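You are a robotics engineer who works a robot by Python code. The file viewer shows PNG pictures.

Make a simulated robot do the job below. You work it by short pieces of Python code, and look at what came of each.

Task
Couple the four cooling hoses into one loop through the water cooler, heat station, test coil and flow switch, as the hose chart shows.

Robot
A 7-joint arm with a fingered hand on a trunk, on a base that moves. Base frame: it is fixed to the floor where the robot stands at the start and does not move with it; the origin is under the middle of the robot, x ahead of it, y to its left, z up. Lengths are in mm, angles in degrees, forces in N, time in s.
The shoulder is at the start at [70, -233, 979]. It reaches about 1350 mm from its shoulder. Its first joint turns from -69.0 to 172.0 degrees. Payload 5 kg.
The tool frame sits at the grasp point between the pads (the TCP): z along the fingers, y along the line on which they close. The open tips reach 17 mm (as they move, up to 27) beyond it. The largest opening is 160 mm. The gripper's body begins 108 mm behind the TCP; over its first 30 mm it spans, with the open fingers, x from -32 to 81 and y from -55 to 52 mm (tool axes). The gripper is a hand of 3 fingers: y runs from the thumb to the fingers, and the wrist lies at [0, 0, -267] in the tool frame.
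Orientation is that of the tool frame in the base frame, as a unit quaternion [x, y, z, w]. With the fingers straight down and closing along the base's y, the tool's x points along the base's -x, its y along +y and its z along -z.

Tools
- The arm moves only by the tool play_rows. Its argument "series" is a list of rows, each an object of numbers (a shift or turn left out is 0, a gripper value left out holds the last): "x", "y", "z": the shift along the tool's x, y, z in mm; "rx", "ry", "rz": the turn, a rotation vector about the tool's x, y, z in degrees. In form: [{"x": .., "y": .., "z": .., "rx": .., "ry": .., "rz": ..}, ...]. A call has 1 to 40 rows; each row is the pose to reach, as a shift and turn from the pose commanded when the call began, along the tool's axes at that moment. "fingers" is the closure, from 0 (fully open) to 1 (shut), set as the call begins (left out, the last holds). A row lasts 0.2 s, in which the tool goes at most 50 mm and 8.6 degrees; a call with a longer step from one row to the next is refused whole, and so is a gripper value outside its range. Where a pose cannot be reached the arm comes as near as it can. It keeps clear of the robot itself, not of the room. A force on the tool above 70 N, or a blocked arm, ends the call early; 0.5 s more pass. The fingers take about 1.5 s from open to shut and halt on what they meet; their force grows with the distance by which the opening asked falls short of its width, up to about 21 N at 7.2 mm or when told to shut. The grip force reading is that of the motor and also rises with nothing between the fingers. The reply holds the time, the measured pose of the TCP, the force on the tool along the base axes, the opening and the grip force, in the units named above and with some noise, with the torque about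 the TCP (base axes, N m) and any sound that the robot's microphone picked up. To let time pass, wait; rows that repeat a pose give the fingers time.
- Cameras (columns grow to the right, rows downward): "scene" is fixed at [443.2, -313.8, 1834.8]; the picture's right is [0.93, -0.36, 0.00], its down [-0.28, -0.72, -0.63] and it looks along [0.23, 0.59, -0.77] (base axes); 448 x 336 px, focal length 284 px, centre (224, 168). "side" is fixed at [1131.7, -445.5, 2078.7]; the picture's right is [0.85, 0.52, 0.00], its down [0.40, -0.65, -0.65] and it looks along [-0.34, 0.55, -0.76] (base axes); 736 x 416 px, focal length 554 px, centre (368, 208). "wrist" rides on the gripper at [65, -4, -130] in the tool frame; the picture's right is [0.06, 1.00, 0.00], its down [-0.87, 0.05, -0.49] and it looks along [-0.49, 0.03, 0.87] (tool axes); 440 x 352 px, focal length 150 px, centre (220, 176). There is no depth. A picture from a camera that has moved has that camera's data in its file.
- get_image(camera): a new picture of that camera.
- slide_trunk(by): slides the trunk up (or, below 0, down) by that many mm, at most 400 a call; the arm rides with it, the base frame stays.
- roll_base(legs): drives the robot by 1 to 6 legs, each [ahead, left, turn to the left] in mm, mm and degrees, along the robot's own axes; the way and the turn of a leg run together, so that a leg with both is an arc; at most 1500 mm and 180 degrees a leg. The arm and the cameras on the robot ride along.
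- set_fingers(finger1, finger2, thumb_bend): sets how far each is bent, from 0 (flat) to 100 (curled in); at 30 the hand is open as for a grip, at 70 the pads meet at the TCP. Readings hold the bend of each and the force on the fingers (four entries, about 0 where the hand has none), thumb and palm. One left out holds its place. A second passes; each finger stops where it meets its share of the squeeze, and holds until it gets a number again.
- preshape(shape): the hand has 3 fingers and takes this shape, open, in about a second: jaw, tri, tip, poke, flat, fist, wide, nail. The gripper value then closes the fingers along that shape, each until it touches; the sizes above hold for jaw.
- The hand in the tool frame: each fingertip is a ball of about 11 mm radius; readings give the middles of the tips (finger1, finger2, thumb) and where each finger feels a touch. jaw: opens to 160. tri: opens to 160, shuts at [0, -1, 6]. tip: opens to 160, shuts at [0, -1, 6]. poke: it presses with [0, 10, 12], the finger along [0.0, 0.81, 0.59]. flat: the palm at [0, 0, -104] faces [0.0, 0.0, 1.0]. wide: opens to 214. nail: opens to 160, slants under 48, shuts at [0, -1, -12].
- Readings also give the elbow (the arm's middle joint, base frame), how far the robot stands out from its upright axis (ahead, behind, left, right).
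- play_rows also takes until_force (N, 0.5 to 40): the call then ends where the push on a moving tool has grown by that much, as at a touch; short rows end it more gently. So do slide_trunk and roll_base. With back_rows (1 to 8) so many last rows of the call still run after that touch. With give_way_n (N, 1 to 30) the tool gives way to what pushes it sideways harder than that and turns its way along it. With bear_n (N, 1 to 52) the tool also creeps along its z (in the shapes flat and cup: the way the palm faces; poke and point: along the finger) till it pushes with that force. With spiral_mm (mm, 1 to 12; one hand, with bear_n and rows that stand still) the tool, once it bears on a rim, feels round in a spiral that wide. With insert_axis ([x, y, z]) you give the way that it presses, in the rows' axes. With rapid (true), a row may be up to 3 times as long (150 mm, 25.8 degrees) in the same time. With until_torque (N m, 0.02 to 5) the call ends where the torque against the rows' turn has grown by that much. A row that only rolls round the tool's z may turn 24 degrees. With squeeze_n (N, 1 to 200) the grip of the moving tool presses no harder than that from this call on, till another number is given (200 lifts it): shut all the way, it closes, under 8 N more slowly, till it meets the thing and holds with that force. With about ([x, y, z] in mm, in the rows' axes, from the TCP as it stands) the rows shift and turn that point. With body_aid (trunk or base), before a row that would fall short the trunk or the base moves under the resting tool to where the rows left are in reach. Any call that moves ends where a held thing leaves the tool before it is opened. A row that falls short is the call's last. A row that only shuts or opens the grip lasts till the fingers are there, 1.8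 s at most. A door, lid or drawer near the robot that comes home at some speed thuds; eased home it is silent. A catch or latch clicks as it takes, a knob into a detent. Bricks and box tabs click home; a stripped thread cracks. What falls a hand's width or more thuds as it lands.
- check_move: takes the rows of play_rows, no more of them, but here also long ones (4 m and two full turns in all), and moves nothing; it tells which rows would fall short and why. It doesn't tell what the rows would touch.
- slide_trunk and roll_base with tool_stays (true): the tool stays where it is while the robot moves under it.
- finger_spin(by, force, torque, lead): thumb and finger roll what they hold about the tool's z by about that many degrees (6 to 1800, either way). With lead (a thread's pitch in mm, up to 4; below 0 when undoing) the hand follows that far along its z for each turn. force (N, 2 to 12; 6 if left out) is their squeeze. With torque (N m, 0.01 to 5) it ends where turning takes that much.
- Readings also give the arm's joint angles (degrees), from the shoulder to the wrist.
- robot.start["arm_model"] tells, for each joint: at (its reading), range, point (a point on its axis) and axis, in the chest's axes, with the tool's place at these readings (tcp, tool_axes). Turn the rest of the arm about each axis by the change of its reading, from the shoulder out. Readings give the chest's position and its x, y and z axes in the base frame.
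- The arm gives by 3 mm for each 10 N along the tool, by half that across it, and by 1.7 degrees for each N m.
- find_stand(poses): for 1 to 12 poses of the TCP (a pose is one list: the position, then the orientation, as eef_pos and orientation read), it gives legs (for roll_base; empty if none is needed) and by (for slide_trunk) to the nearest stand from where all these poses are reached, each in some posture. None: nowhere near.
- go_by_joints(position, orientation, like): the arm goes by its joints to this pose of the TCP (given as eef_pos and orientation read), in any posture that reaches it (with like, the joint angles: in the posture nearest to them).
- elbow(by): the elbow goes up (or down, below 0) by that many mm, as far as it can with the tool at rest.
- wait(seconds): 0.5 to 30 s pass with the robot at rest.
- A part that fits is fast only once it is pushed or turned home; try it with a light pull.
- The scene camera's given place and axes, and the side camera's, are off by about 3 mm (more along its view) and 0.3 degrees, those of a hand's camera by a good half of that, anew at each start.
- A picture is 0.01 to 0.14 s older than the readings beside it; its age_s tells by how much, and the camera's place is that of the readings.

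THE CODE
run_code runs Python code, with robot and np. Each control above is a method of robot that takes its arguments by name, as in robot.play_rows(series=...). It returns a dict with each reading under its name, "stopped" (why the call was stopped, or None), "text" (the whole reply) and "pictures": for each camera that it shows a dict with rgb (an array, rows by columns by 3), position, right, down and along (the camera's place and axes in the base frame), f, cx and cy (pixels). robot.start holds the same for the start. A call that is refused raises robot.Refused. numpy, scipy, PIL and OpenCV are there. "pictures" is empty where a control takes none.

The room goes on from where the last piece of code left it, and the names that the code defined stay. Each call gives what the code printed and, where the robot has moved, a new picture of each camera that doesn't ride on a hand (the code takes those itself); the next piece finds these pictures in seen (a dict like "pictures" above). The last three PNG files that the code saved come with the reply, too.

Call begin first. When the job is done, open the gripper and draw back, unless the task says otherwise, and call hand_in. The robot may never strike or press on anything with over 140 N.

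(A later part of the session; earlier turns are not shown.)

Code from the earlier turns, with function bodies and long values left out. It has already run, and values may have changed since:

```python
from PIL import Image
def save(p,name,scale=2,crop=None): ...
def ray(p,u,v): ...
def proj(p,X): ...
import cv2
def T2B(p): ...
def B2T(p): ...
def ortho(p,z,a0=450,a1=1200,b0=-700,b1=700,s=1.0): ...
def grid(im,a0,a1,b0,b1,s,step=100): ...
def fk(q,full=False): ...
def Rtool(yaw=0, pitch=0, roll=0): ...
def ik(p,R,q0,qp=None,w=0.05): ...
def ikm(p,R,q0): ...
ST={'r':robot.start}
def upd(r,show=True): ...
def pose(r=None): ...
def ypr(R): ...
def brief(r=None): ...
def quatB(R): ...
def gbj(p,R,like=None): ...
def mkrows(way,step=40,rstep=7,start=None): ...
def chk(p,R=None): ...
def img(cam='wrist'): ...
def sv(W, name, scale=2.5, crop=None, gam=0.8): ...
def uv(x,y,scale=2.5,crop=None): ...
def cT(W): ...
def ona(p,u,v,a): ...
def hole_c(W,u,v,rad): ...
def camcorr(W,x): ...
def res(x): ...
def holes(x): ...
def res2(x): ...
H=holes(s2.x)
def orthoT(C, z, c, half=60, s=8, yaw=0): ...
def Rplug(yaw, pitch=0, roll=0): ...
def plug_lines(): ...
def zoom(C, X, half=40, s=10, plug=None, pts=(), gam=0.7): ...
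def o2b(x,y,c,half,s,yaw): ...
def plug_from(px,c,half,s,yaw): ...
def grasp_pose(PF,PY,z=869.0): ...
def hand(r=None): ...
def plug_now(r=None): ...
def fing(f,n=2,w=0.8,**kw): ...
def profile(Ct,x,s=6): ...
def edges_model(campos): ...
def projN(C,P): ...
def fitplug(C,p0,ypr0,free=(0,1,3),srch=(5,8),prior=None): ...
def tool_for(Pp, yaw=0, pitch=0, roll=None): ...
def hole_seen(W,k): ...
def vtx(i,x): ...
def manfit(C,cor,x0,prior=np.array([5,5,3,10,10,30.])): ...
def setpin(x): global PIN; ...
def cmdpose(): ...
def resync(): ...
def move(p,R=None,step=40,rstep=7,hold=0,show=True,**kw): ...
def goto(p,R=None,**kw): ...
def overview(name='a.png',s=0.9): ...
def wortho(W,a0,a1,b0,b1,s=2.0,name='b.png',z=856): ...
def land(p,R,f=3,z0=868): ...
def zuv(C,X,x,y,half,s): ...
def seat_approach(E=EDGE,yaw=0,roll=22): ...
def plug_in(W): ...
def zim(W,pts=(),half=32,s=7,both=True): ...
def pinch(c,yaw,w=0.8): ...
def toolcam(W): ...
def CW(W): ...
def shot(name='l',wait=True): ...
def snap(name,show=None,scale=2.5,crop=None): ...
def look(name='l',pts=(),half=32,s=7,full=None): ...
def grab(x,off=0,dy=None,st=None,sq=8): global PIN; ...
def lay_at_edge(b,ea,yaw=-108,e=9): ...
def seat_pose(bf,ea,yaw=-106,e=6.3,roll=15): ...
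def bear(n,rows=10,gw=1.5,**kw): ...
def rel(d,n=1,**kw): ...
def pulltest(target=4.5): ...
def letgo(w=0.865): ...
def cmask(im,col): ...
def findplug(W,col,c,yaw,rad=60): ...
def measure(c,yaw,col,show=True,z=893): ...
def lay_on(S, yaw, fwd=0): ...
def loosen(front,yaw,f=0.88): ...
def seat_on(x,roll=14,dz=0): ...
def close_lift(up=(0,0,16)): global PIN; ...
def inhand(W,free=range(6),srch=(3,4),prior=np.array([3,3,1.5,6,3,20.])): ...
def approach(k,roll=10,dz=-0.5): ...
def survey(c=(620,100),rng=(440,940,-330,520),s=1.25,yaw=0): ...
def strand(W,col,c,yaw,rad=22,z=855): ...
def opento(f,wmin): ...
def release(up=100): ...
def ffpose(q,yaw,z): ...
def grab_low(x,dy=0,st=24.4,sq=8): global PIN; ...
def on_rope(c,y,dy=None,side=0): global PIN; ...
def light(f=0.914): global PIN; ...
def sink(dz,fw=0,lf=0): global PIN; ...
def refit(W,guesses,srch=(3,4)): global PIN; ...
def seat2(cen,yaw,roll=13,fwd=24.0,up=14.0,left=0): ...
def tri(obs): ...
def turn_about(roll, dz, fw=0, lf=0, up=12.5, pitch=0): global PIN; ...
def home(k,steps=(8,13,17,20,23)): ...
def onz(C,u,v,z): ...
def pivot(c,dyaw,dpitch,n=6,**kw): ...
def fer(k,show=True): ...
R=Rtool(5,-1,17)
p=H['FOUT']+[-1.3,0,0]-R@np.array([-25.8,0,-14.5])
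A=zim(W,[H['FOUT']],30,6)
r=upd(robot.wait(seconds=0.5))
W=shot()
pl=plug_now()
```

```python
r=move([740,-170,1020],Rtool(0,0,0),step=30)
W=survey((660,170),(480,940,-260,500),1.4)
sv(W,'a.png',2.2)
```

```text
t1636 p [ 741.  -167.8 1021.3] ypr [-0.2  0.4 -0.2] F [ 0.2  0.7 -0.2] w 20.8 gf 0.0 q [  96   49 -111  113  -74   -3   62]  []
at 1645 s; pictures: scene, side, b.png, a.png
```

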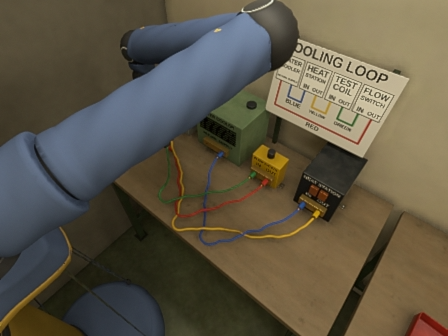

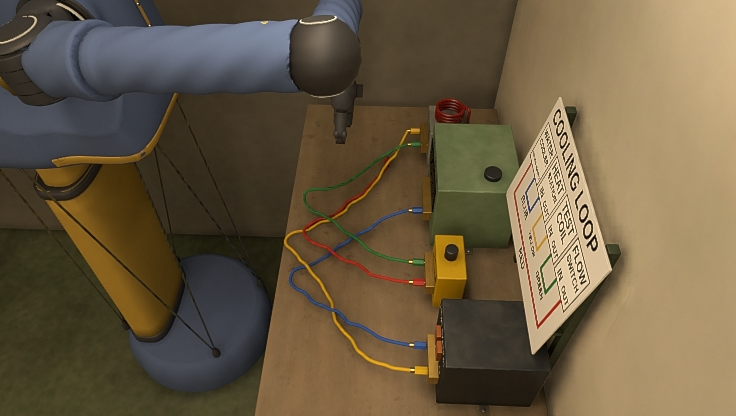

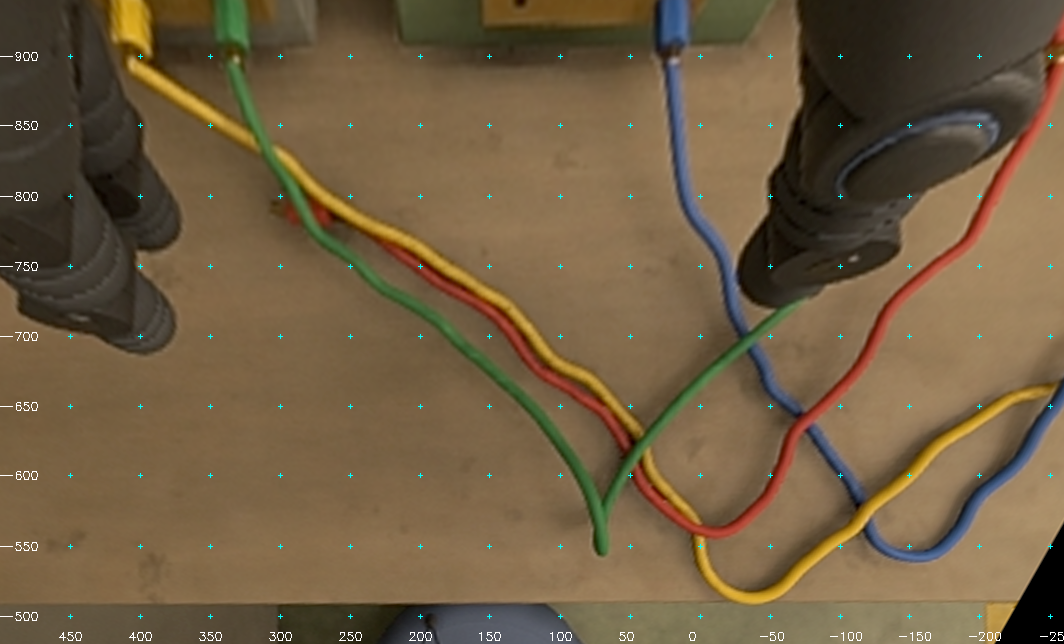

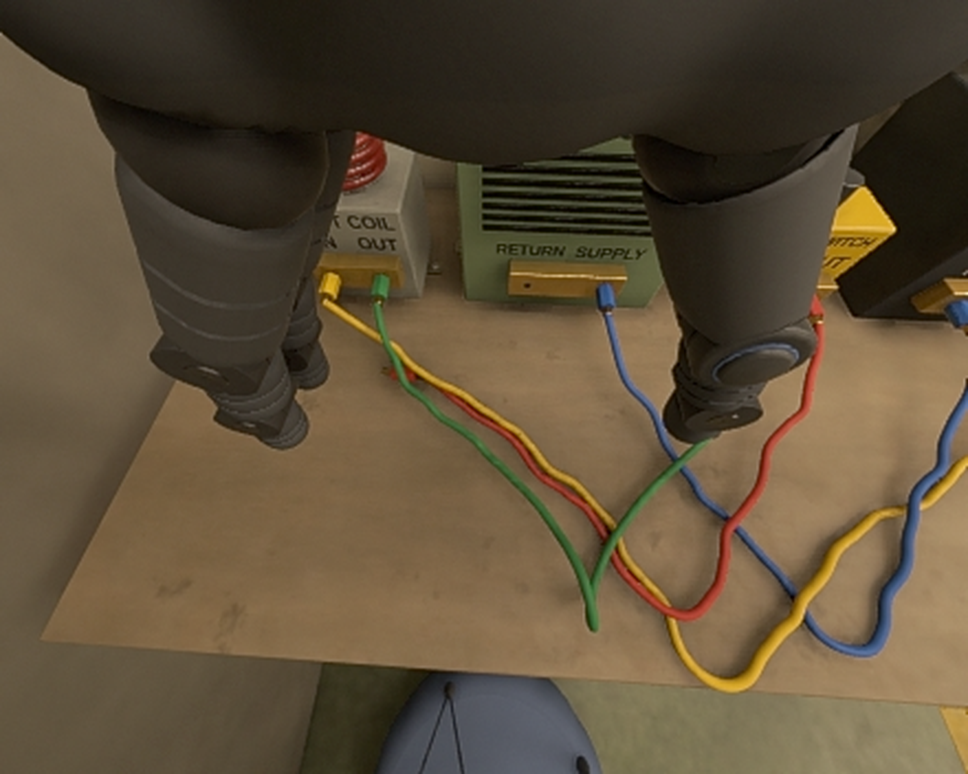

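```python
W1=W;D1=seen['side'];S1=seen['scene']
r=move([640,380,1010],Rtool(-20,-3,0),show=False);fing(0.0,w=0.5);W2=shot('o2');
r=move([720,120,1000],Rtool(40,-3,0),show=False);W3=shot('o3');fing(0.81,w=0.5)
sv(W2,'a.png',2.2);sv(W3,'b.png',2.2)
```

```text
at 1656 s; pictures: scene, side, a.png, b.png
```

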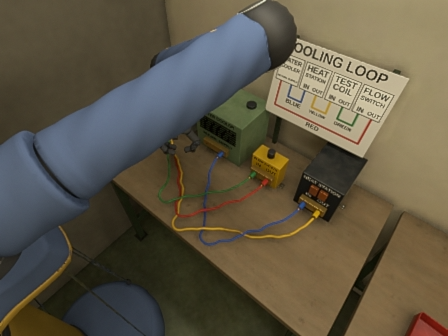

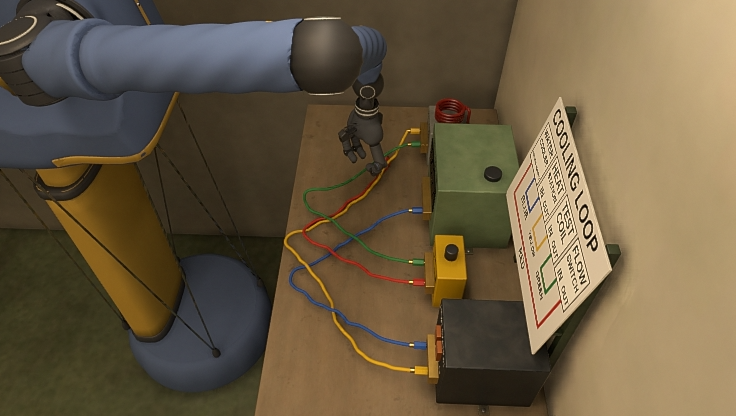

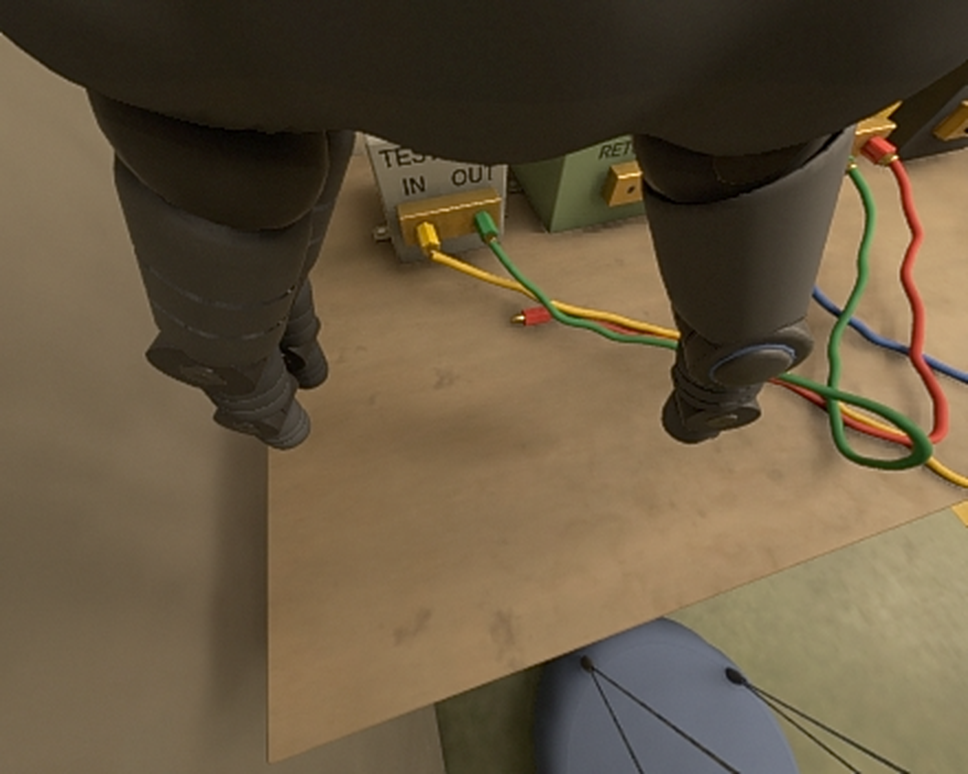

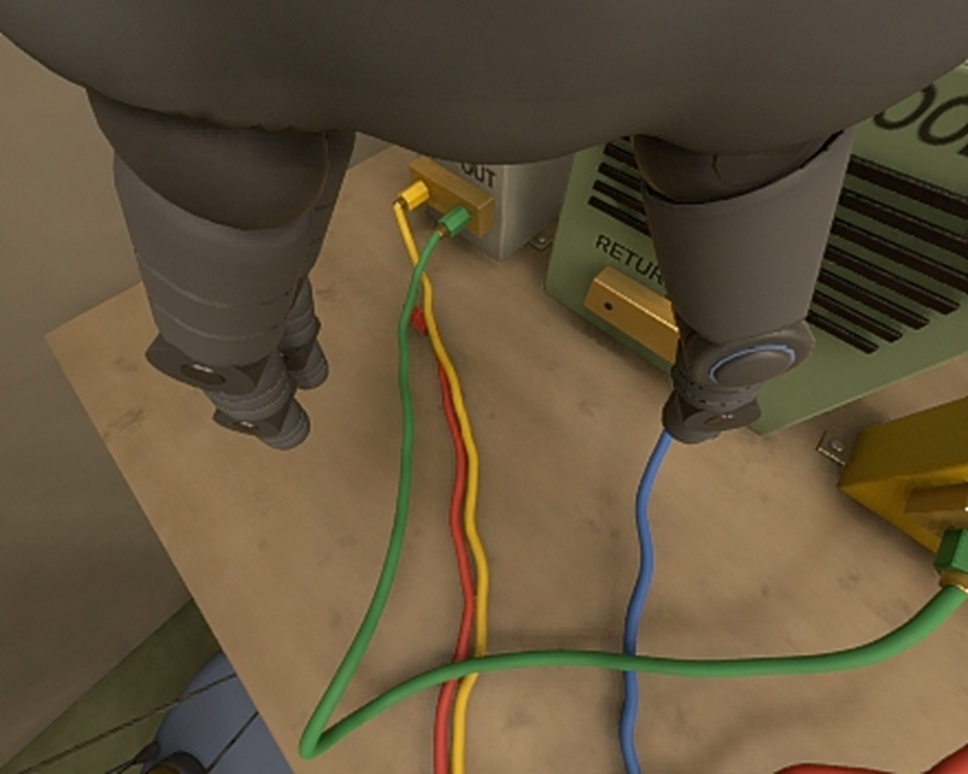

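```python
def carve(cams,col,a=(500,890),b=(-100,400),z=(851,940),st=2.5,need=3):
    A,B,Z=np.meshgrid(np.arange(*a,st),np.arange(*b,st),np.arange(*z,st),indexing='ij');P=np.c_[A.ravel(),B.ravel(),Z.ravel()]
    yes=np.zeros(len(P));no=np.zeros(len(P))
    for C in cams:
        im=np.asarray(C['rgb']).astype(np.uint8);m=cv2.dilate(cmask(im,col).astype(np.uint8),np.ones((2,2)))>0
        oth=np.zeros_like(m)
        for c2 in 'bgry':
            if c2!=col: oth|=cmask(im,c2)
        h=cv2.cvtColor(im,cv2.COLOR_RGB2HSV);oth|=(h[...,1]<75)
        oth=cv2.dilate(oth.astype(np.uint8),np.ones((2,2)))>0
        d=(P-C['position'])@C['along'];q=np.floor(projN(C,P)).astype(int)
        ok=(d>10)&(q[:,0]>=0)&(q[:,1]>=0)&(q[:,0]<im.shape[1])&(q[:,1]<im.shape[0]);q[~ok]=0
        y=ok&m[q[:,1],q[:,0]];yes+=y;no+=ok&~y&~oth[q[:,1],q[:,0]]
    return P[(yes>=need)&(no==0)]
cams=[CW(W1),CW(W2),CW(W3),cT(D1)]
import matplotlib;matplotlib.use('Agg');import matplotlib.pyplot as plt
def plot3(cams,name='a.png',**kw):
    fig,ax=plt.subplots(2,1,figsize=(12,11),gridspec_kw=dict(height_ratios=[3,1]));out={}
    for c in 'bygr':
        P=carve(cams,c,**kw);out[c]=P
        ax[0].scatter(P[:,1],P[:,0],s=5,c=c);ax[1].scatter(P[:,1],P[:,2],s=5,c=c)
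    for x in ax: x.invert_xaxis();x.grid(True)
    ax[0].set_aspect('equal');fig.tight_layout();fig.savefig(name,dpi=90);plt.close(fig);return out
try:
    V=plot3(cams)
except Exception as e: print(e)
```

```text
Traceback (most recent call last):
  File "code237", line 16, in <module>
    import matplotlib;matplotlib.use('Agg');import matplotlib.pyplot as plt
    ^^^^^^^^^^^^^^^^^
ModuleNotFoundError: No module named 'matplotlib'
at 1656 s; pictures: none, as the robot has not moved
```

```python
def plot3(cams,name='a.png',a=(500,890),b=(-100,400),s=2.2,**kw):
    out={};top=np.full((int((a[1]-a[0])*s),int((b[1]-b[0])*s),3),60,np.uint8);sd=np.full((int(100*s),top.shape[1],3),30,np.uint8)
    CC=dict(b=(70,120,255),y=(255,220,0),g=(0,220,80),r=(255,50,50))
    for c in 'bygr':
        P=carve(cams,c,a,b,**kw);out[c]=P
        for X in P:
            cv2.circle(top,(int((b[1]-X[1])*s),int((a[1]-X[0])*s)),2,CC[c],-1);cv2.circle(sd,(int((b[1]-X[1])*s),int((950-X[2])*s)),2,CC[c],-1)
    Image.fromarray(np.vstack([grid(top,*a,*b,s,50),grid(sd,850,950,*b,s,25)])).save(name);return out
V=plot3(cams)
for c in 'ygr':
    print(c)
    for b0 in range(60,380,20):
        P=V[c];m=abs(P[:,1]-b0)<2
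        if m.any(): print('  ',b0,np.round(np.median(P[m],0)),np.round(P[m].std(0),1))
```

```text
y
   60 [645.  60. 856.] [2.9 0.  3.4]
   80 [670.  80. 871.] [1.2 0.  1.2]
   100 [681. 100. 866.] [1.2 0.  0. ]
   160 [732. 160. 857.] [2.4 0.  3.2]
   180 [745. 180. 858.] [1.9 0.  2.8]
   200 [758. 200. 861.] [2.  0.  4.3]
   220 [768. 220. 866.] [2.9 0.  5.5]
   240 [775. 240. 866.] [2.6 0.  5. ]
   260 [785. 260. 867.] [2.4 0.  3.6]
   280 [802. 280. 886.] [3.7 0.  7.7]
   300 [815. 300. 881.] [3.  0.  3.3]
   320 [822. 320. 898.] [2.2 0.  4.9]
   340 [832. 340. 901.] [15.9  0.  12.4]
   360 [862. 360. 914.] [15.1  0.   9.4]
g
   60 [600.  60. 864.] [4.6 0.  2.8]
   80 [558.  80. 886.] [4. 0. 8.]
   100 [592. 100. 926.] [5.3 0.  3.2]
   120 [630. 120. 910.] [2.9 0.  3.2]
   160 [670. 160. 895.] [1.6 0.  3.4]
   200 [708. 200. 894.] [1.8 0.  2.9]
   220 [720. 220. 887.] [1.7 0.  2.5]
   240 [738. 240. 888.] [2.9 0.  3.3]
   260 [752. 260. 887.] [2.5 0.  3.7]
   280 [780. 280. 894.] [4.  0.  5.1]
   300 [820. 300. 906.] [22.   0.   5.9]
   320 [871. 320. 914.] [4.  0.  1.7]
r
   80 [652.  80. 866.] [1.2 0.  1.9]
   120 [682. 120. 861.] [1.2 0.  4.3]
   200 [750. 200. 855.] [0.  0.  1.2]
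   280 [782. 280. 874.] [2.7 0.  3.7]
at 1656 s; pictures: a.png
```

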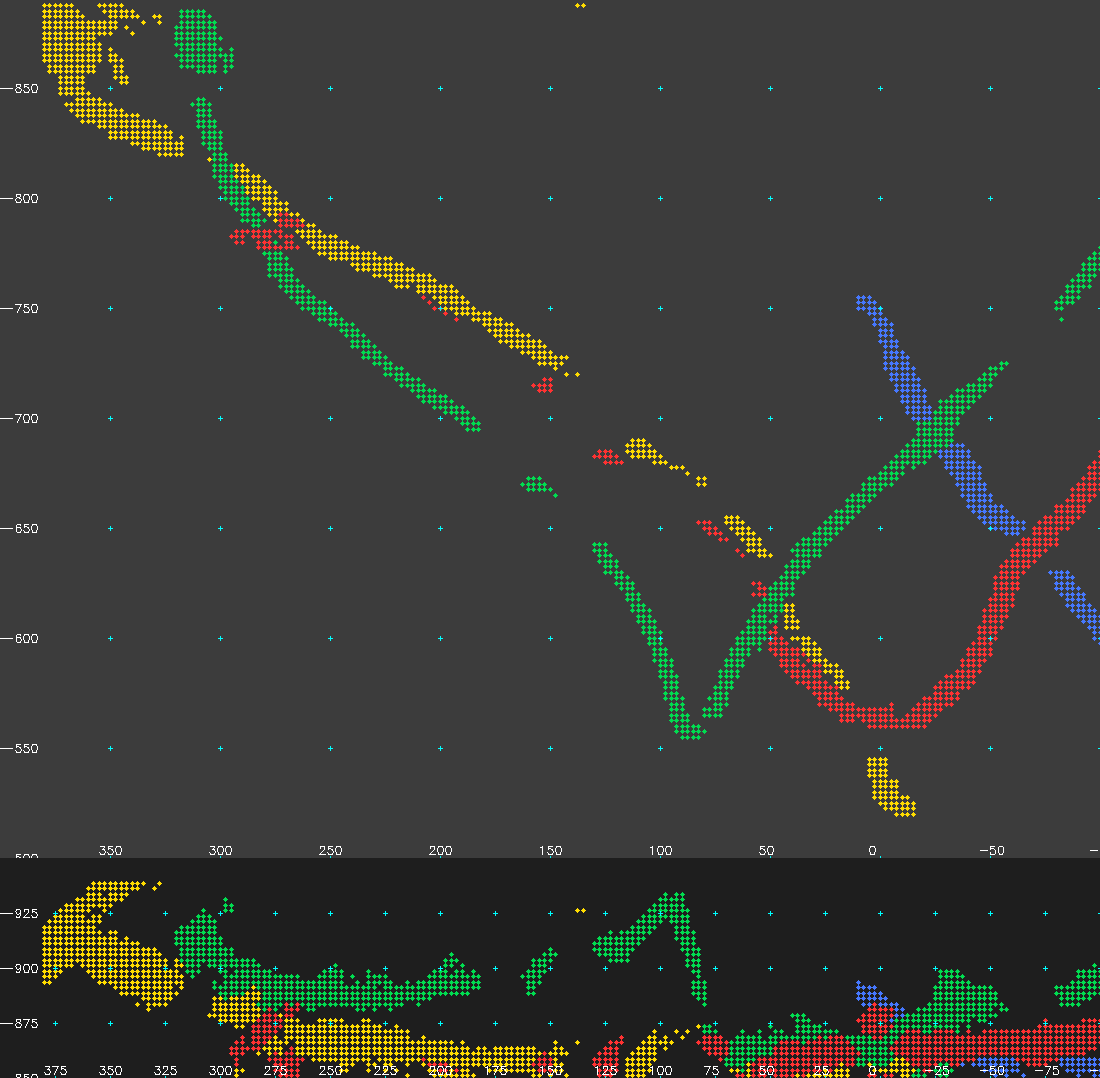

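```python
r=move([735,175,950],Rtool(55,-3,0),show=True);fing(0.55,w=0.5);W4=shot('o4');wortho(W4,620,860,40,340,3.6,z=855)
sv(W4,'a.png',2.4)
r=move([715,150,935],Rtool(55,8,0),show=True);W5=shot('o5');wortho(W5,620,860,40,340,3.6,name='c.png',z=855)
```

```text
t1657 p [736.  176.4 951.4] ypr [55.  -2.8  0.1] F [-0.2  0.7  0.2] w 31.1 gf 0.1 q [ 100    8 -126  102  -57    5   36]  []
t1660 p [715.  148.2 936.3] ypr [55.   8.4  0. ] F [-0.1 -0.3  0. ] w 72.1 gf 0.0 q [  98   16 -126  111  -49   -9   35]  []
at 1661 s; pictures: scene, side, b.png, a.png, c.png
```

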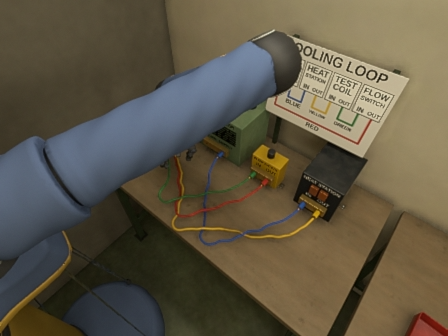

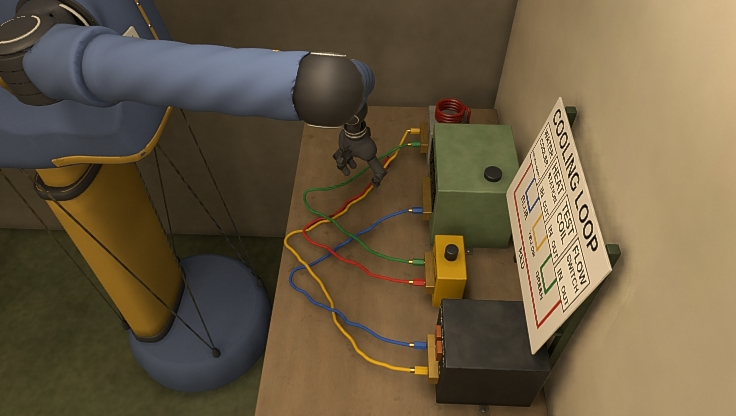

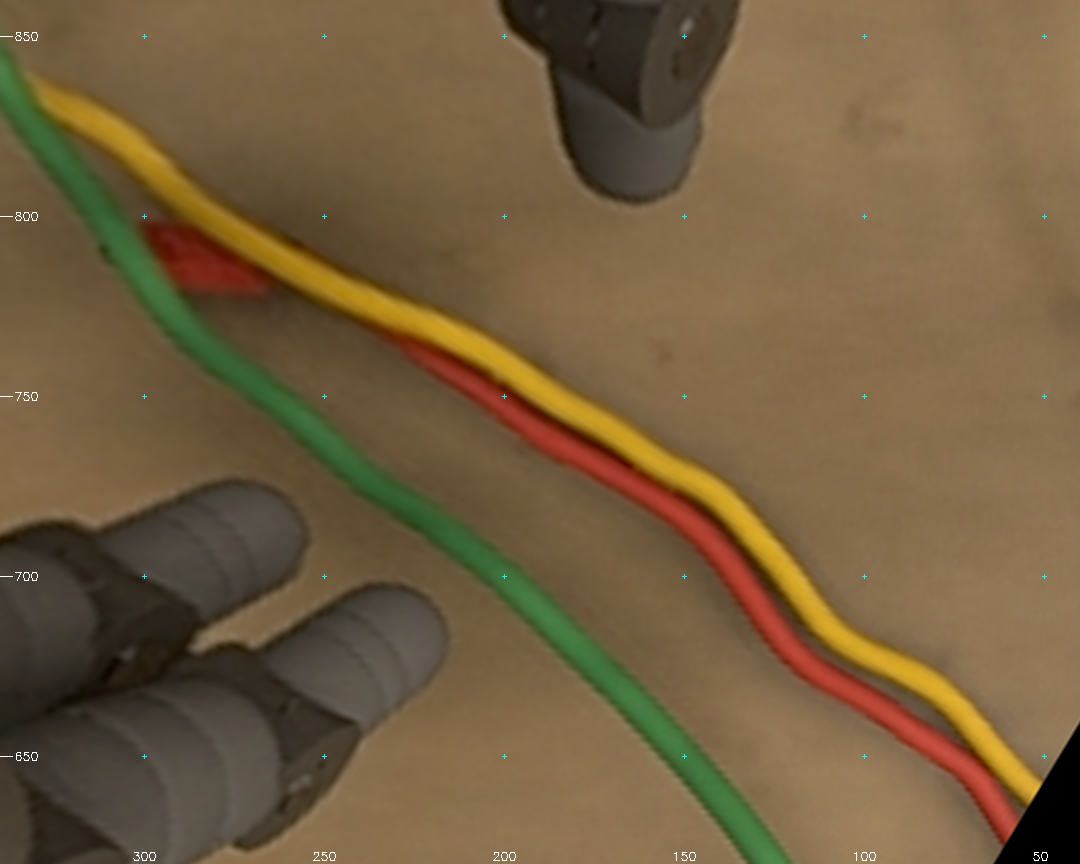

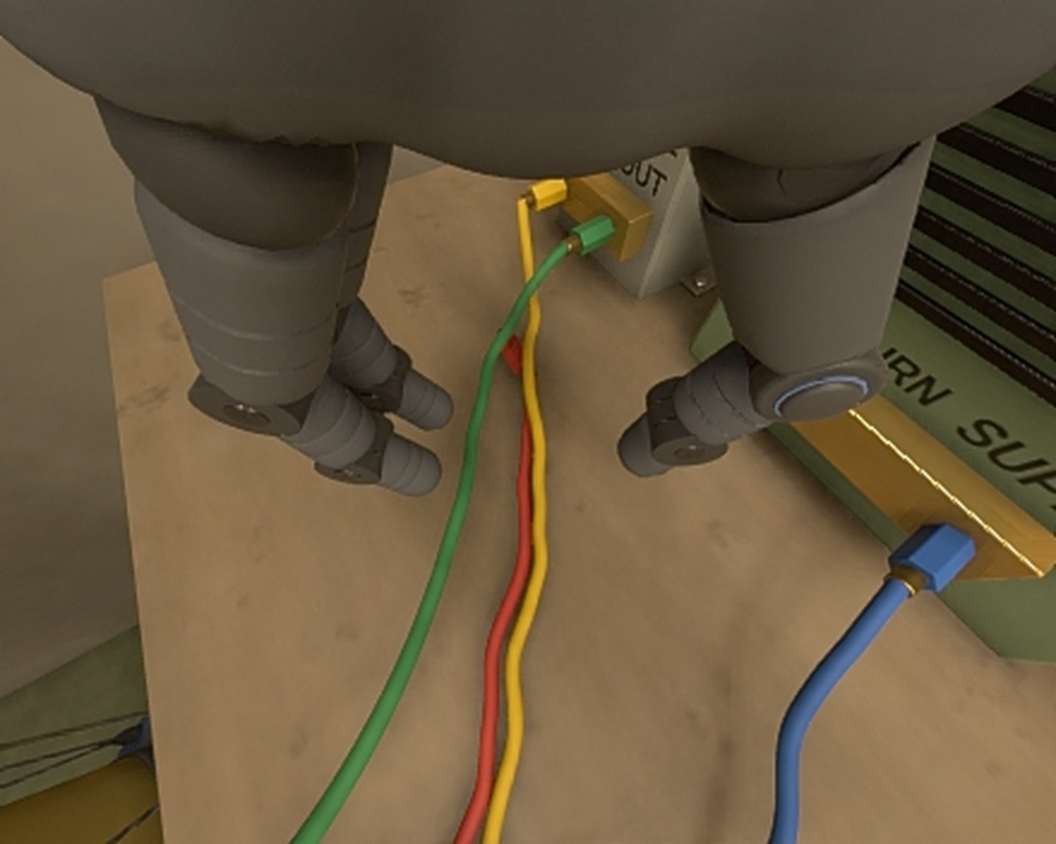

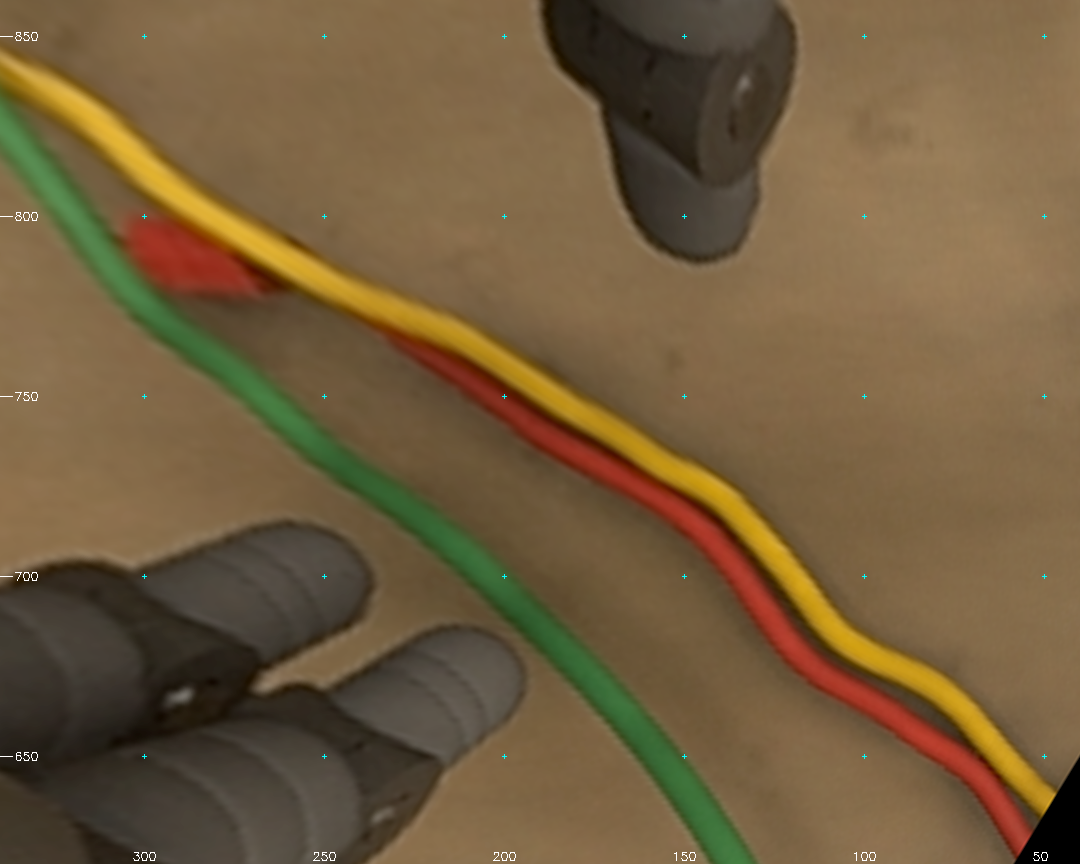

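```python
cr,yr=strand(W4,'r',(728,168),60,18);cy,yy=strand(W4,'y',(737,163),60,18,z=856)
cr5,_=strand(W5,'r',(728,168),60,18);cy5,_=strand(W5,'y',(737,163),60,18,z=856)
yaw=58;f=Rplug(yaw)[:,0];l=Rplug(yaw)[:,1]
gv=(cr+cy+cr5+cy5)/4;gv=np.r_[gv,0];print('groove',gv)
fing(0.935,w=1.0);brief();hand()
yt=-ST['r']['fingertips'][2][1];tgt=gv+l*yt;R=Rtool(yaw,0,0.5)
goto([*(tgt-l*28)[:2],925],R,step=15)
goto([*(tgt-l*28)[:2],876],R,step=5,until_force=3)
W=shot();A=W
goto([*tgt[:2],868],R,step=4,until_force=3)
W=shot();hand();sv(W,'a.png',2.4);
p,R_=pose();th=p+R_@np.array(ST['r']['fingertips'][2]);print('thumb',th,'off groove (left)',(th-gv)@l)
cr,yr=strand(W,'r',(728,168),60,25);cy,yy=strand(W,'y',(737,163),60,25,z=856)
```

```text
strand [726.37 169.9 ] yaw 59.1 width 7.6 n 1043
strand [734.82 164.58] yaw 58.1 width 8.7 n 1219
strand [725.32 170.02] yaw 60.3 width 7.3 n 1008
strand [734.15 164.87] yaw 58.3 width 8.5 n 1187
groove [730.17 167.34   0.  ]
t1664 p [714.9 149.3 935.4] ypr [55.1  8.2  0.2] F [ 0.2 -0.2  0.3] w 10.7 gf 0.1 q [  98   16 -126  111  -49   -9   34]  []
  tips [[15.3, 16.0, -12.3], [-16.4, 15.2, -12.0], [1.1, -16.7, -13.6]] ff [0.0, 0.1, 0.1, 0.0, 0.1, 0.0] touch None bend [72.0, 72.0, 58.0]
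t1665 p [739.5 162.5 923.8] ypr [58.2 -0.3  0.4] F [-0.5  0.2 -0.5] w 10.7 gf 0.0 q [  97   11 -124  102  -56    0   30]  []
t1667 p [738.5 162.2 876.5] ypr [58.2 -0.3  0.3] F [-0.1  0.3  0.4] w 10.7 gf 0.1 q [  93   10 -126   99  -55   -2   28]  []
t1670 p [714.8 175.9 868.5] ypr [58.2 -0.3  0.3] F [0.1 0.8 1. ] w 10.8 gf 0.1 q [  92    9 -125  100  -55   -4   30]  []
  tips [[15.3, 16.0, -12.3], [-15.0, 16.0, -12.6], [1.1, -16.7, -13.6]] ff [0.0, 0.1, 0.0, 0.0, 0.0, 0.0] touch None bend [72.0, 72.0, 58.0]
thumb [728.88 167.89 882.77] off groove (left) 1.3804365090991513
strand [721.12 159.42] yaw 58.2 width 7.6 n 834
strand [728.59 153.46] yaw 59.9 width 6.9 n 694
at 1670 s; pictures: scene, side, a.png
```

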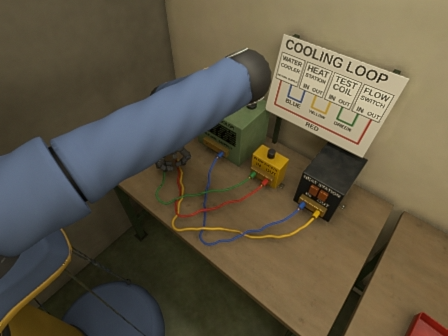

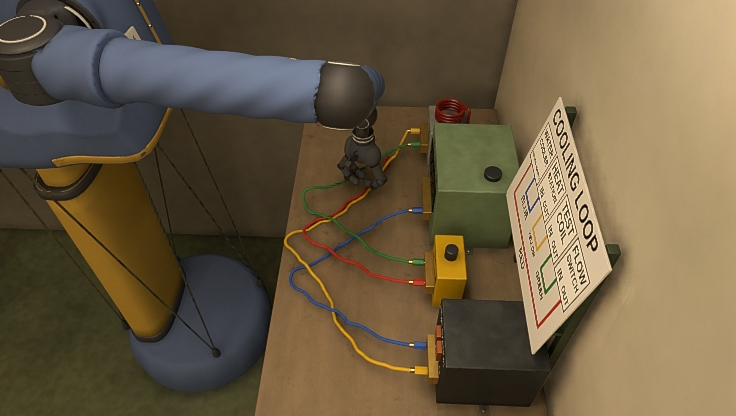

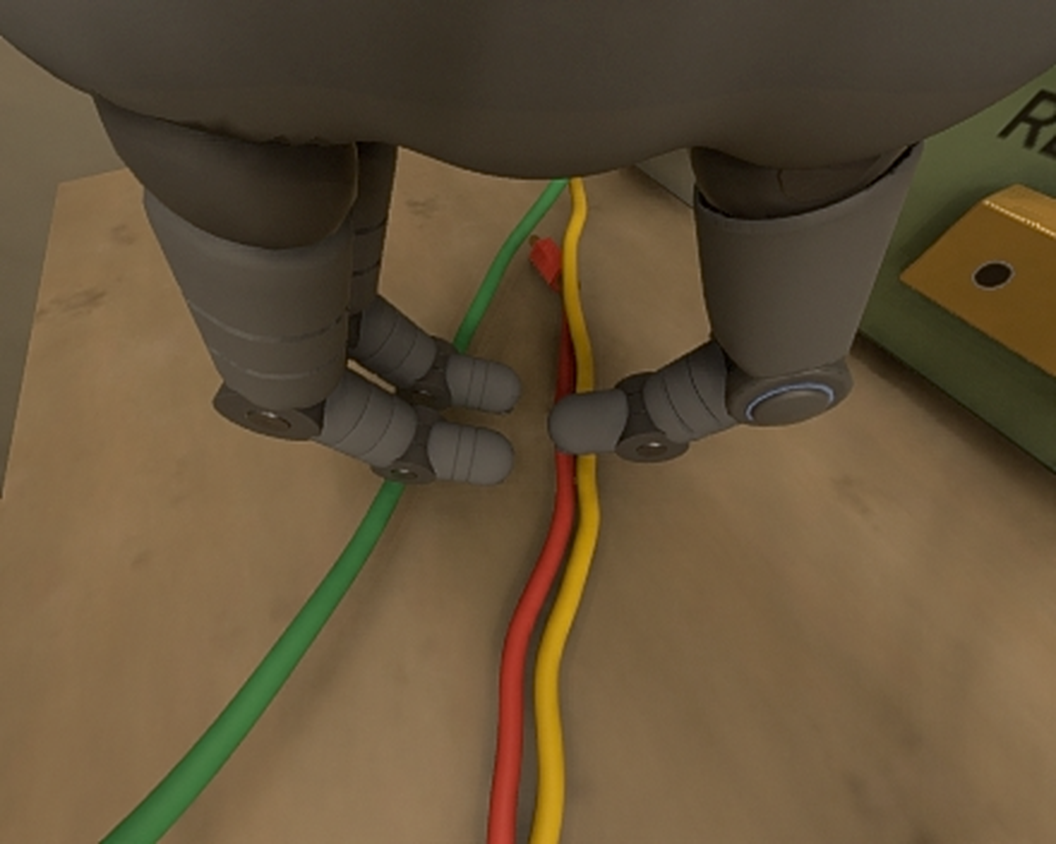

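```python
t2=tgt-l*1.0
r=move([*t2[:2],845],R,step=1.5,until_force=3);hand()
W=shot();brief();sv(W,'a.png',2.4)
```

```text
t1673 p [716.7 175.8 856.1] ypr [57.7  0.2  0.6] F [0.9 0.4 1.2] w 11.3 gf 0.0 q [  90    9 -126   99  -54   -5   30] STOP:stopped in row 11: the force on the tool changed by as much as was asked; the commanded pose now lies on the row's line, as far along as the tool got []
  tips [[15.3, 16.0, -12.3], [-15.0, 16.0, -12.6], [1.1, -16.7, -13.6]] ff [0.0, 0.0, 0.1, 0.1, 0.0, 0.0] touch None bend [72.0, 72.0, 59.0]
t1674 p [716.4 176.2 856.4] ypr [57.7  0.1  0.6] F [ 0.6 -0.7  1.7] w 11.3 gf 0.0 q [  90    9 -126   99  -54   -5   30]  []
at 1674 s; pictures: scene, side, a.png
```

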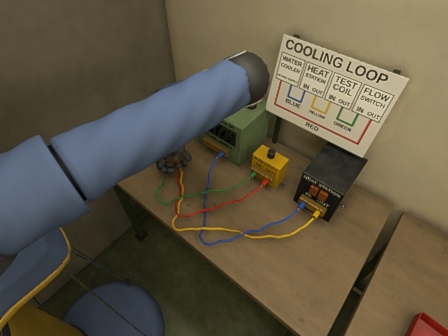

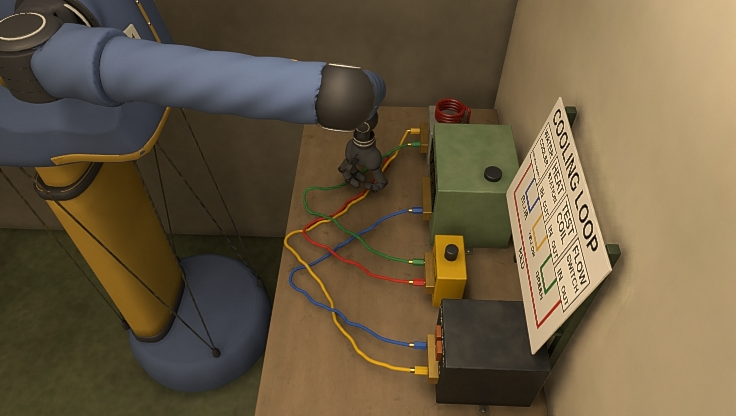

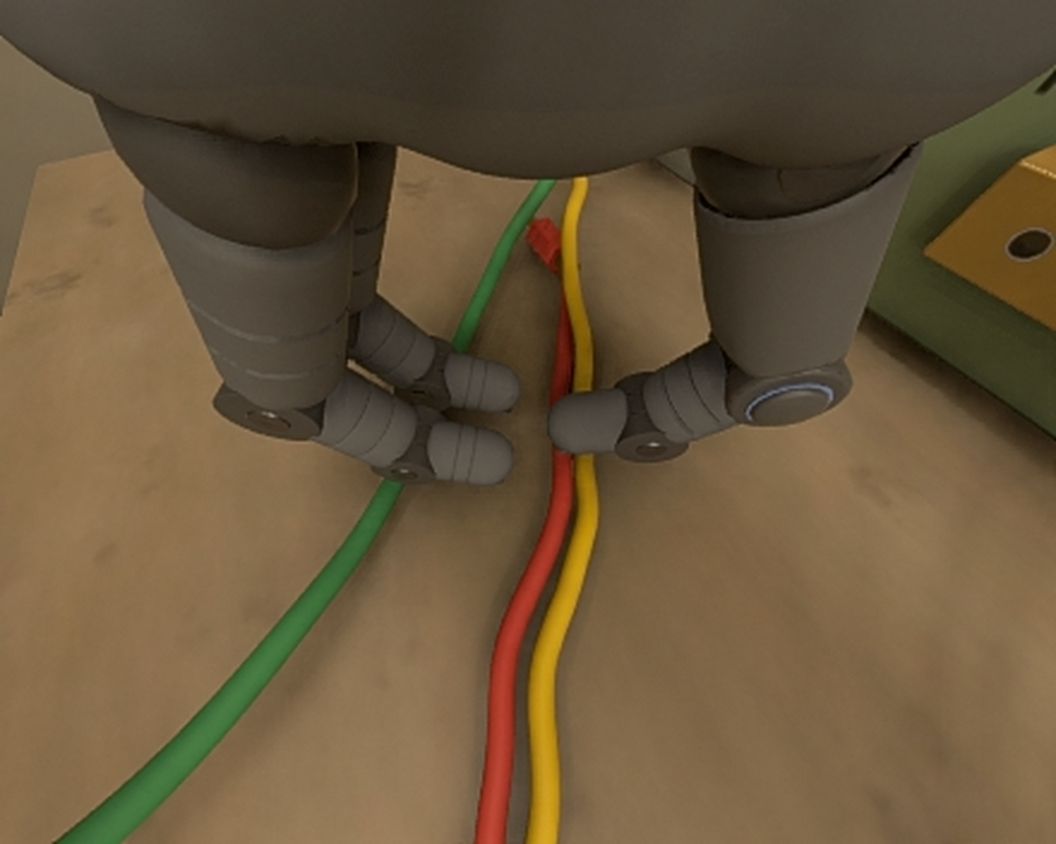

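```python
resync();move([*tgt[:2],874],R,step=5,show=False);move([*(tgt-l*30)[:2],890],R,step=8,show=False);move([*(tgt-l*40)[:2],965],R,step=20)
fing(0.0,w=0.8)
r=upd(robot.set_fingers(thumb_bend=58));r=upd(robot.wait(seconds=0.5),False);hand();print(r['shape'])
W=shot();sv(W,'a.png',2.4)
```

```text
t1677 p [751.2 153.7 966.8] ypr [57.8 -0.2  0.3] F [-0.7  0.8  0. ] w 11.0 gf 0.0 q [  98   13 -122  102  -59    2   29]  []
t1681 p [751.9 153.2 965.9] ypr [57.8 -0.3  0.4] F [-0.2  0.3 -0.4] w 148.7 gf 0.1 q [  98   13 -122  102  -59    2   29]  []
  tips [[15.5, 91.1, 5.9], [-14.5, 90.5, 6.8], [0.6, -65.0, 11.3]] ff [0.1, 0.1, 0.0, 0.0, 0.1, 0.0] touch None bend [30.0, 29.0, 34.0]
fingers
at 1682 s; pictures: scene, side, a.png
```

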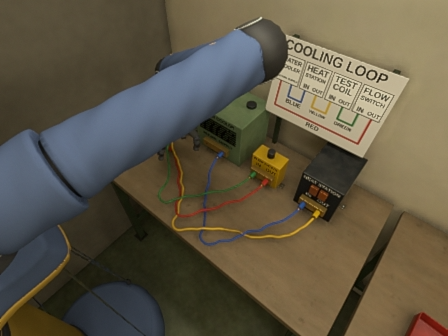

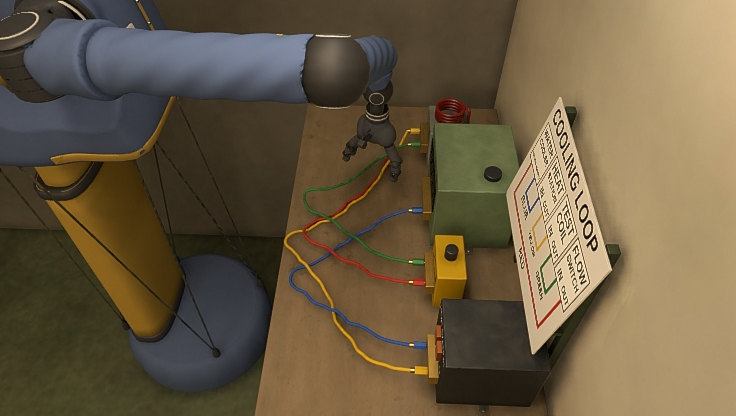

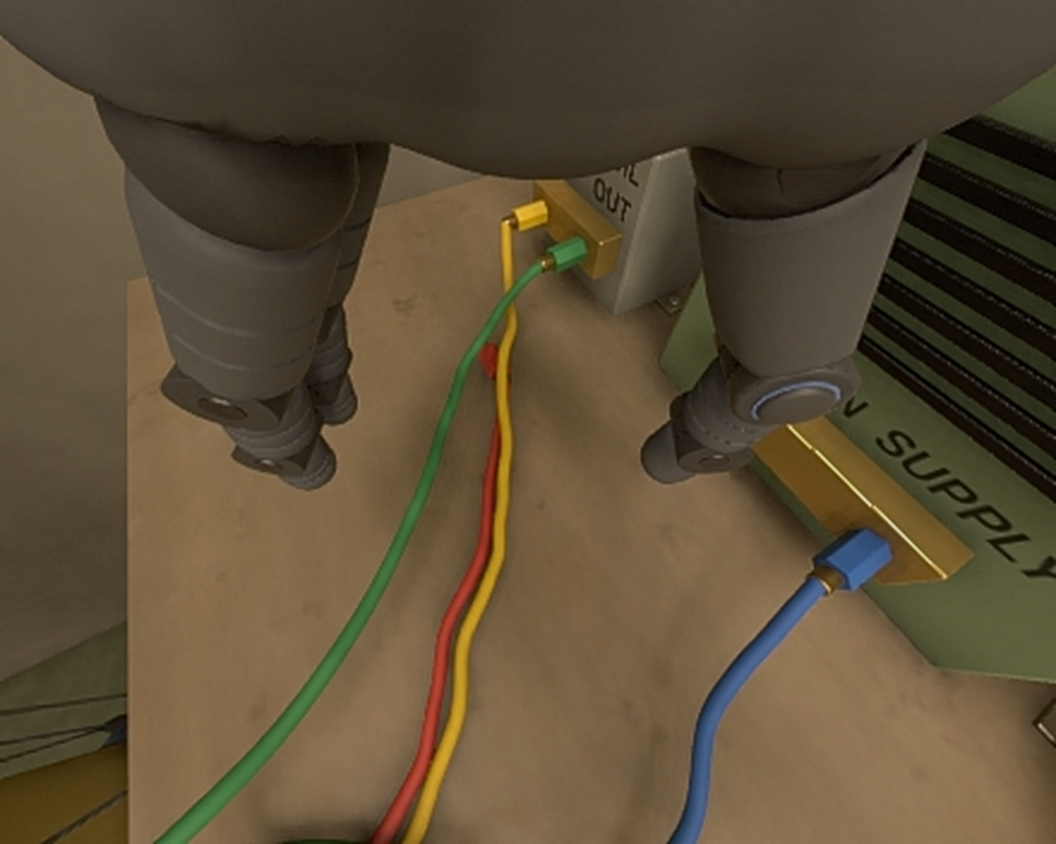

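```python
r=upd(robot.preshape(shape='nail'));fing(0.0,w=0.8);hand()
W=shot();cr,yr=strand(W,'r',(728,168),60,18);cy,yy=strand(W,'y',(737,163),60,18,z=856)
gv=np.r_[(cr+cy)/2,0];print(gv)
tt=np.array(ST['r']['fingertips'][2]);R=Rtool(58,0,3)
def thumb_at(q,z): return np.array([q[0],q[1],z])-R@tt
goto(thumb_at(gv,975),R,step=15)
goto(thumb_at(gv,885),R,step=8,until_force=3)
W=shot();hand();sv(W,'a.png',2.4)
p,R_=pose();th=p+R_@np.array(ST['r']['fingertips'][2]);print('thumb',th,'off groove (left)',(th-gv)@l)
cr,yr=strand(W,'r',(720,155),60,25);cy,yy=strand(W,'y',(729,150),60,25,z=856)
```

```text
t1683 p [751.9 153.2 965.9] ypr [57.8 -0.3  0.4] F [ 0.3 -0.1  0.2] w 160.0 gf 0.1 q [  98   13 -122  102  -59    2   29]  []
  tips [[15.5, 91.1, 5.9], [-15.1, 90.5, 5.8], [0.2, -92.2, 5.1]] ff [0.0, 0.0, 0.0, 0.0, 0.1, 0.1] touch None bend [30.0, 30.0, 30.0]
strand [725.25 169.94] yaw 60.5 width 7.2 n 994
strand [734.23 164.89] yaw 58.7 width 8.5 n 1190
[729.74 167.42   0.  ]
t1687 p [652.3 215.8 984.7] ypr [58.2 -0.2  2.7] F [0.7 0.2 0. ] w 160.0 gf 0.0 q [  98    9 -118  111  -60    0   40]  []
t1691 p [651.8 215.7 895.5] ypr [58.3 -0.   3.5] F [ 0.5  0.3 -0.2] w 160.0 gf 0.1 q [  93    8 -122  106  -57   -3   37]  []
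  tips [[15.5, 91.1, 5.9], [-15.1, 90.5, 5.8], [0.2, -92.2, 5.1]] ff [0.1, 0.0, 0.0, 0.0, 0.0, 0.0] touch None bend [30.0, 30.0, 30.0]
thumb [729.77 167.41 885.  ] off groove (left) -0.030559259041708798
strand [718.25 156.3 ] yaw 54.8 width 10.1 n 1910
strand [724.85 147.42] yaw 56.2 width 8.4 n 1327
at 1691 s; pictures: scene, side, a.png
```

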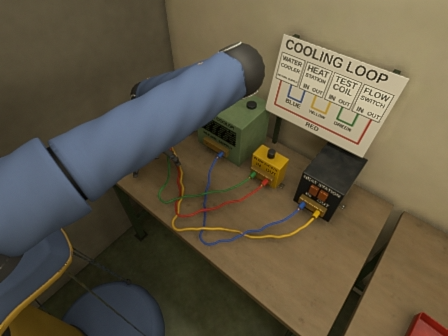

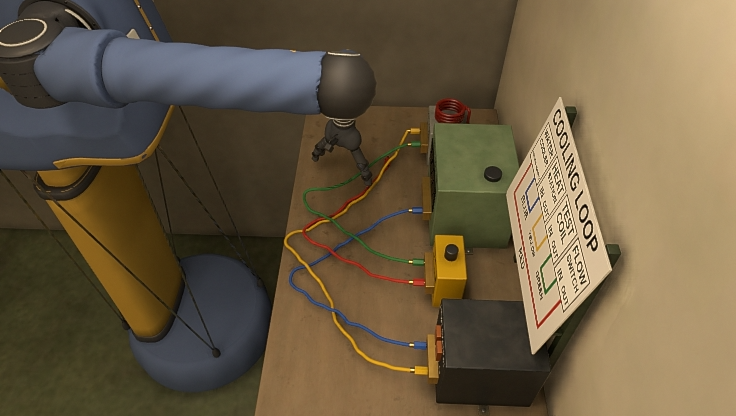

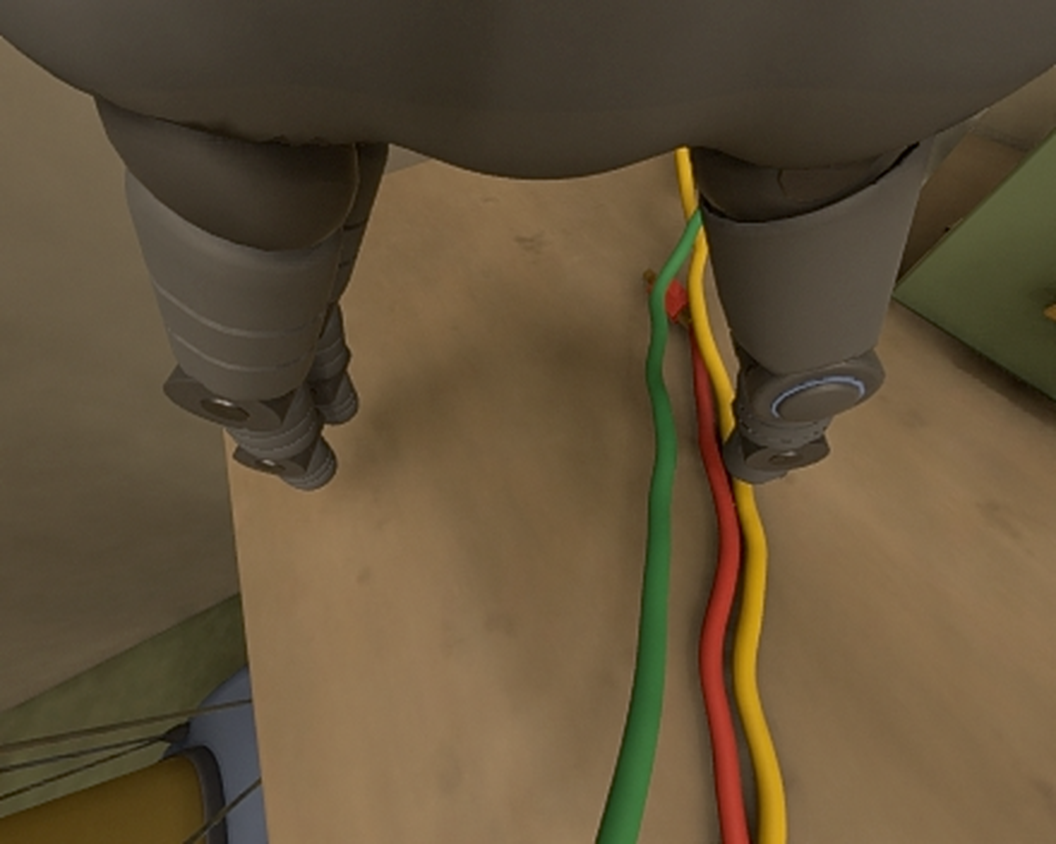

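```python
def thz():
    p,R_=pose();return p+R_@np.array(ST['r']['fingertips'][2])
goto(thumb_at(gv,875),R,step=4)
r=move(thumb_at(gv,858),R,step=1.2,until_force=5);print(thz())
W=shot();brief();hand();print(thz());sv(W,'a.png',2.4)
```

```text
t1693 p [651.3 216.4 883.6] ypr [57.8 -0.3  3. ] F [ 0.6 -0.4  0. ] w 160.0 gf 0.0 q [  92    7 -123  106  -57   -4   38]  []
t1695 p [652.  215.4 875.8] ypr [57.8  0.3  2.4] F [ 0.  -0.4  2.5] w 159.2 gf 0.1 q [  91    7 -123  106  -56   -6   38] STOP:stopped in row 10: the force on the tool changed by as much as was asked; the commanded pose now lies on the row's line, as far along as the tool got []
[729.92 166.08 867.59]
t1696 p [651.8 215.5 876.3] ypr [57.8  0.3  2.4] F [-0.4 -1.4  3.3] w 159.9 gf 0.0 q [  92    7 -123  106  -56   -6   38]  []
  tips [[15.5, 91.1, 5.9], [-15.1, 90.5, 5.8], [0.5, -91.9, 4.6]] ff [0.1, 0.1, 0.0, 0.0, 0.0, 0.1] touch None bend [30.0, 30.0, 30.0]
[729.07 166.24 867.92]
at 1696 s; pictures: scene, side, a.png
```

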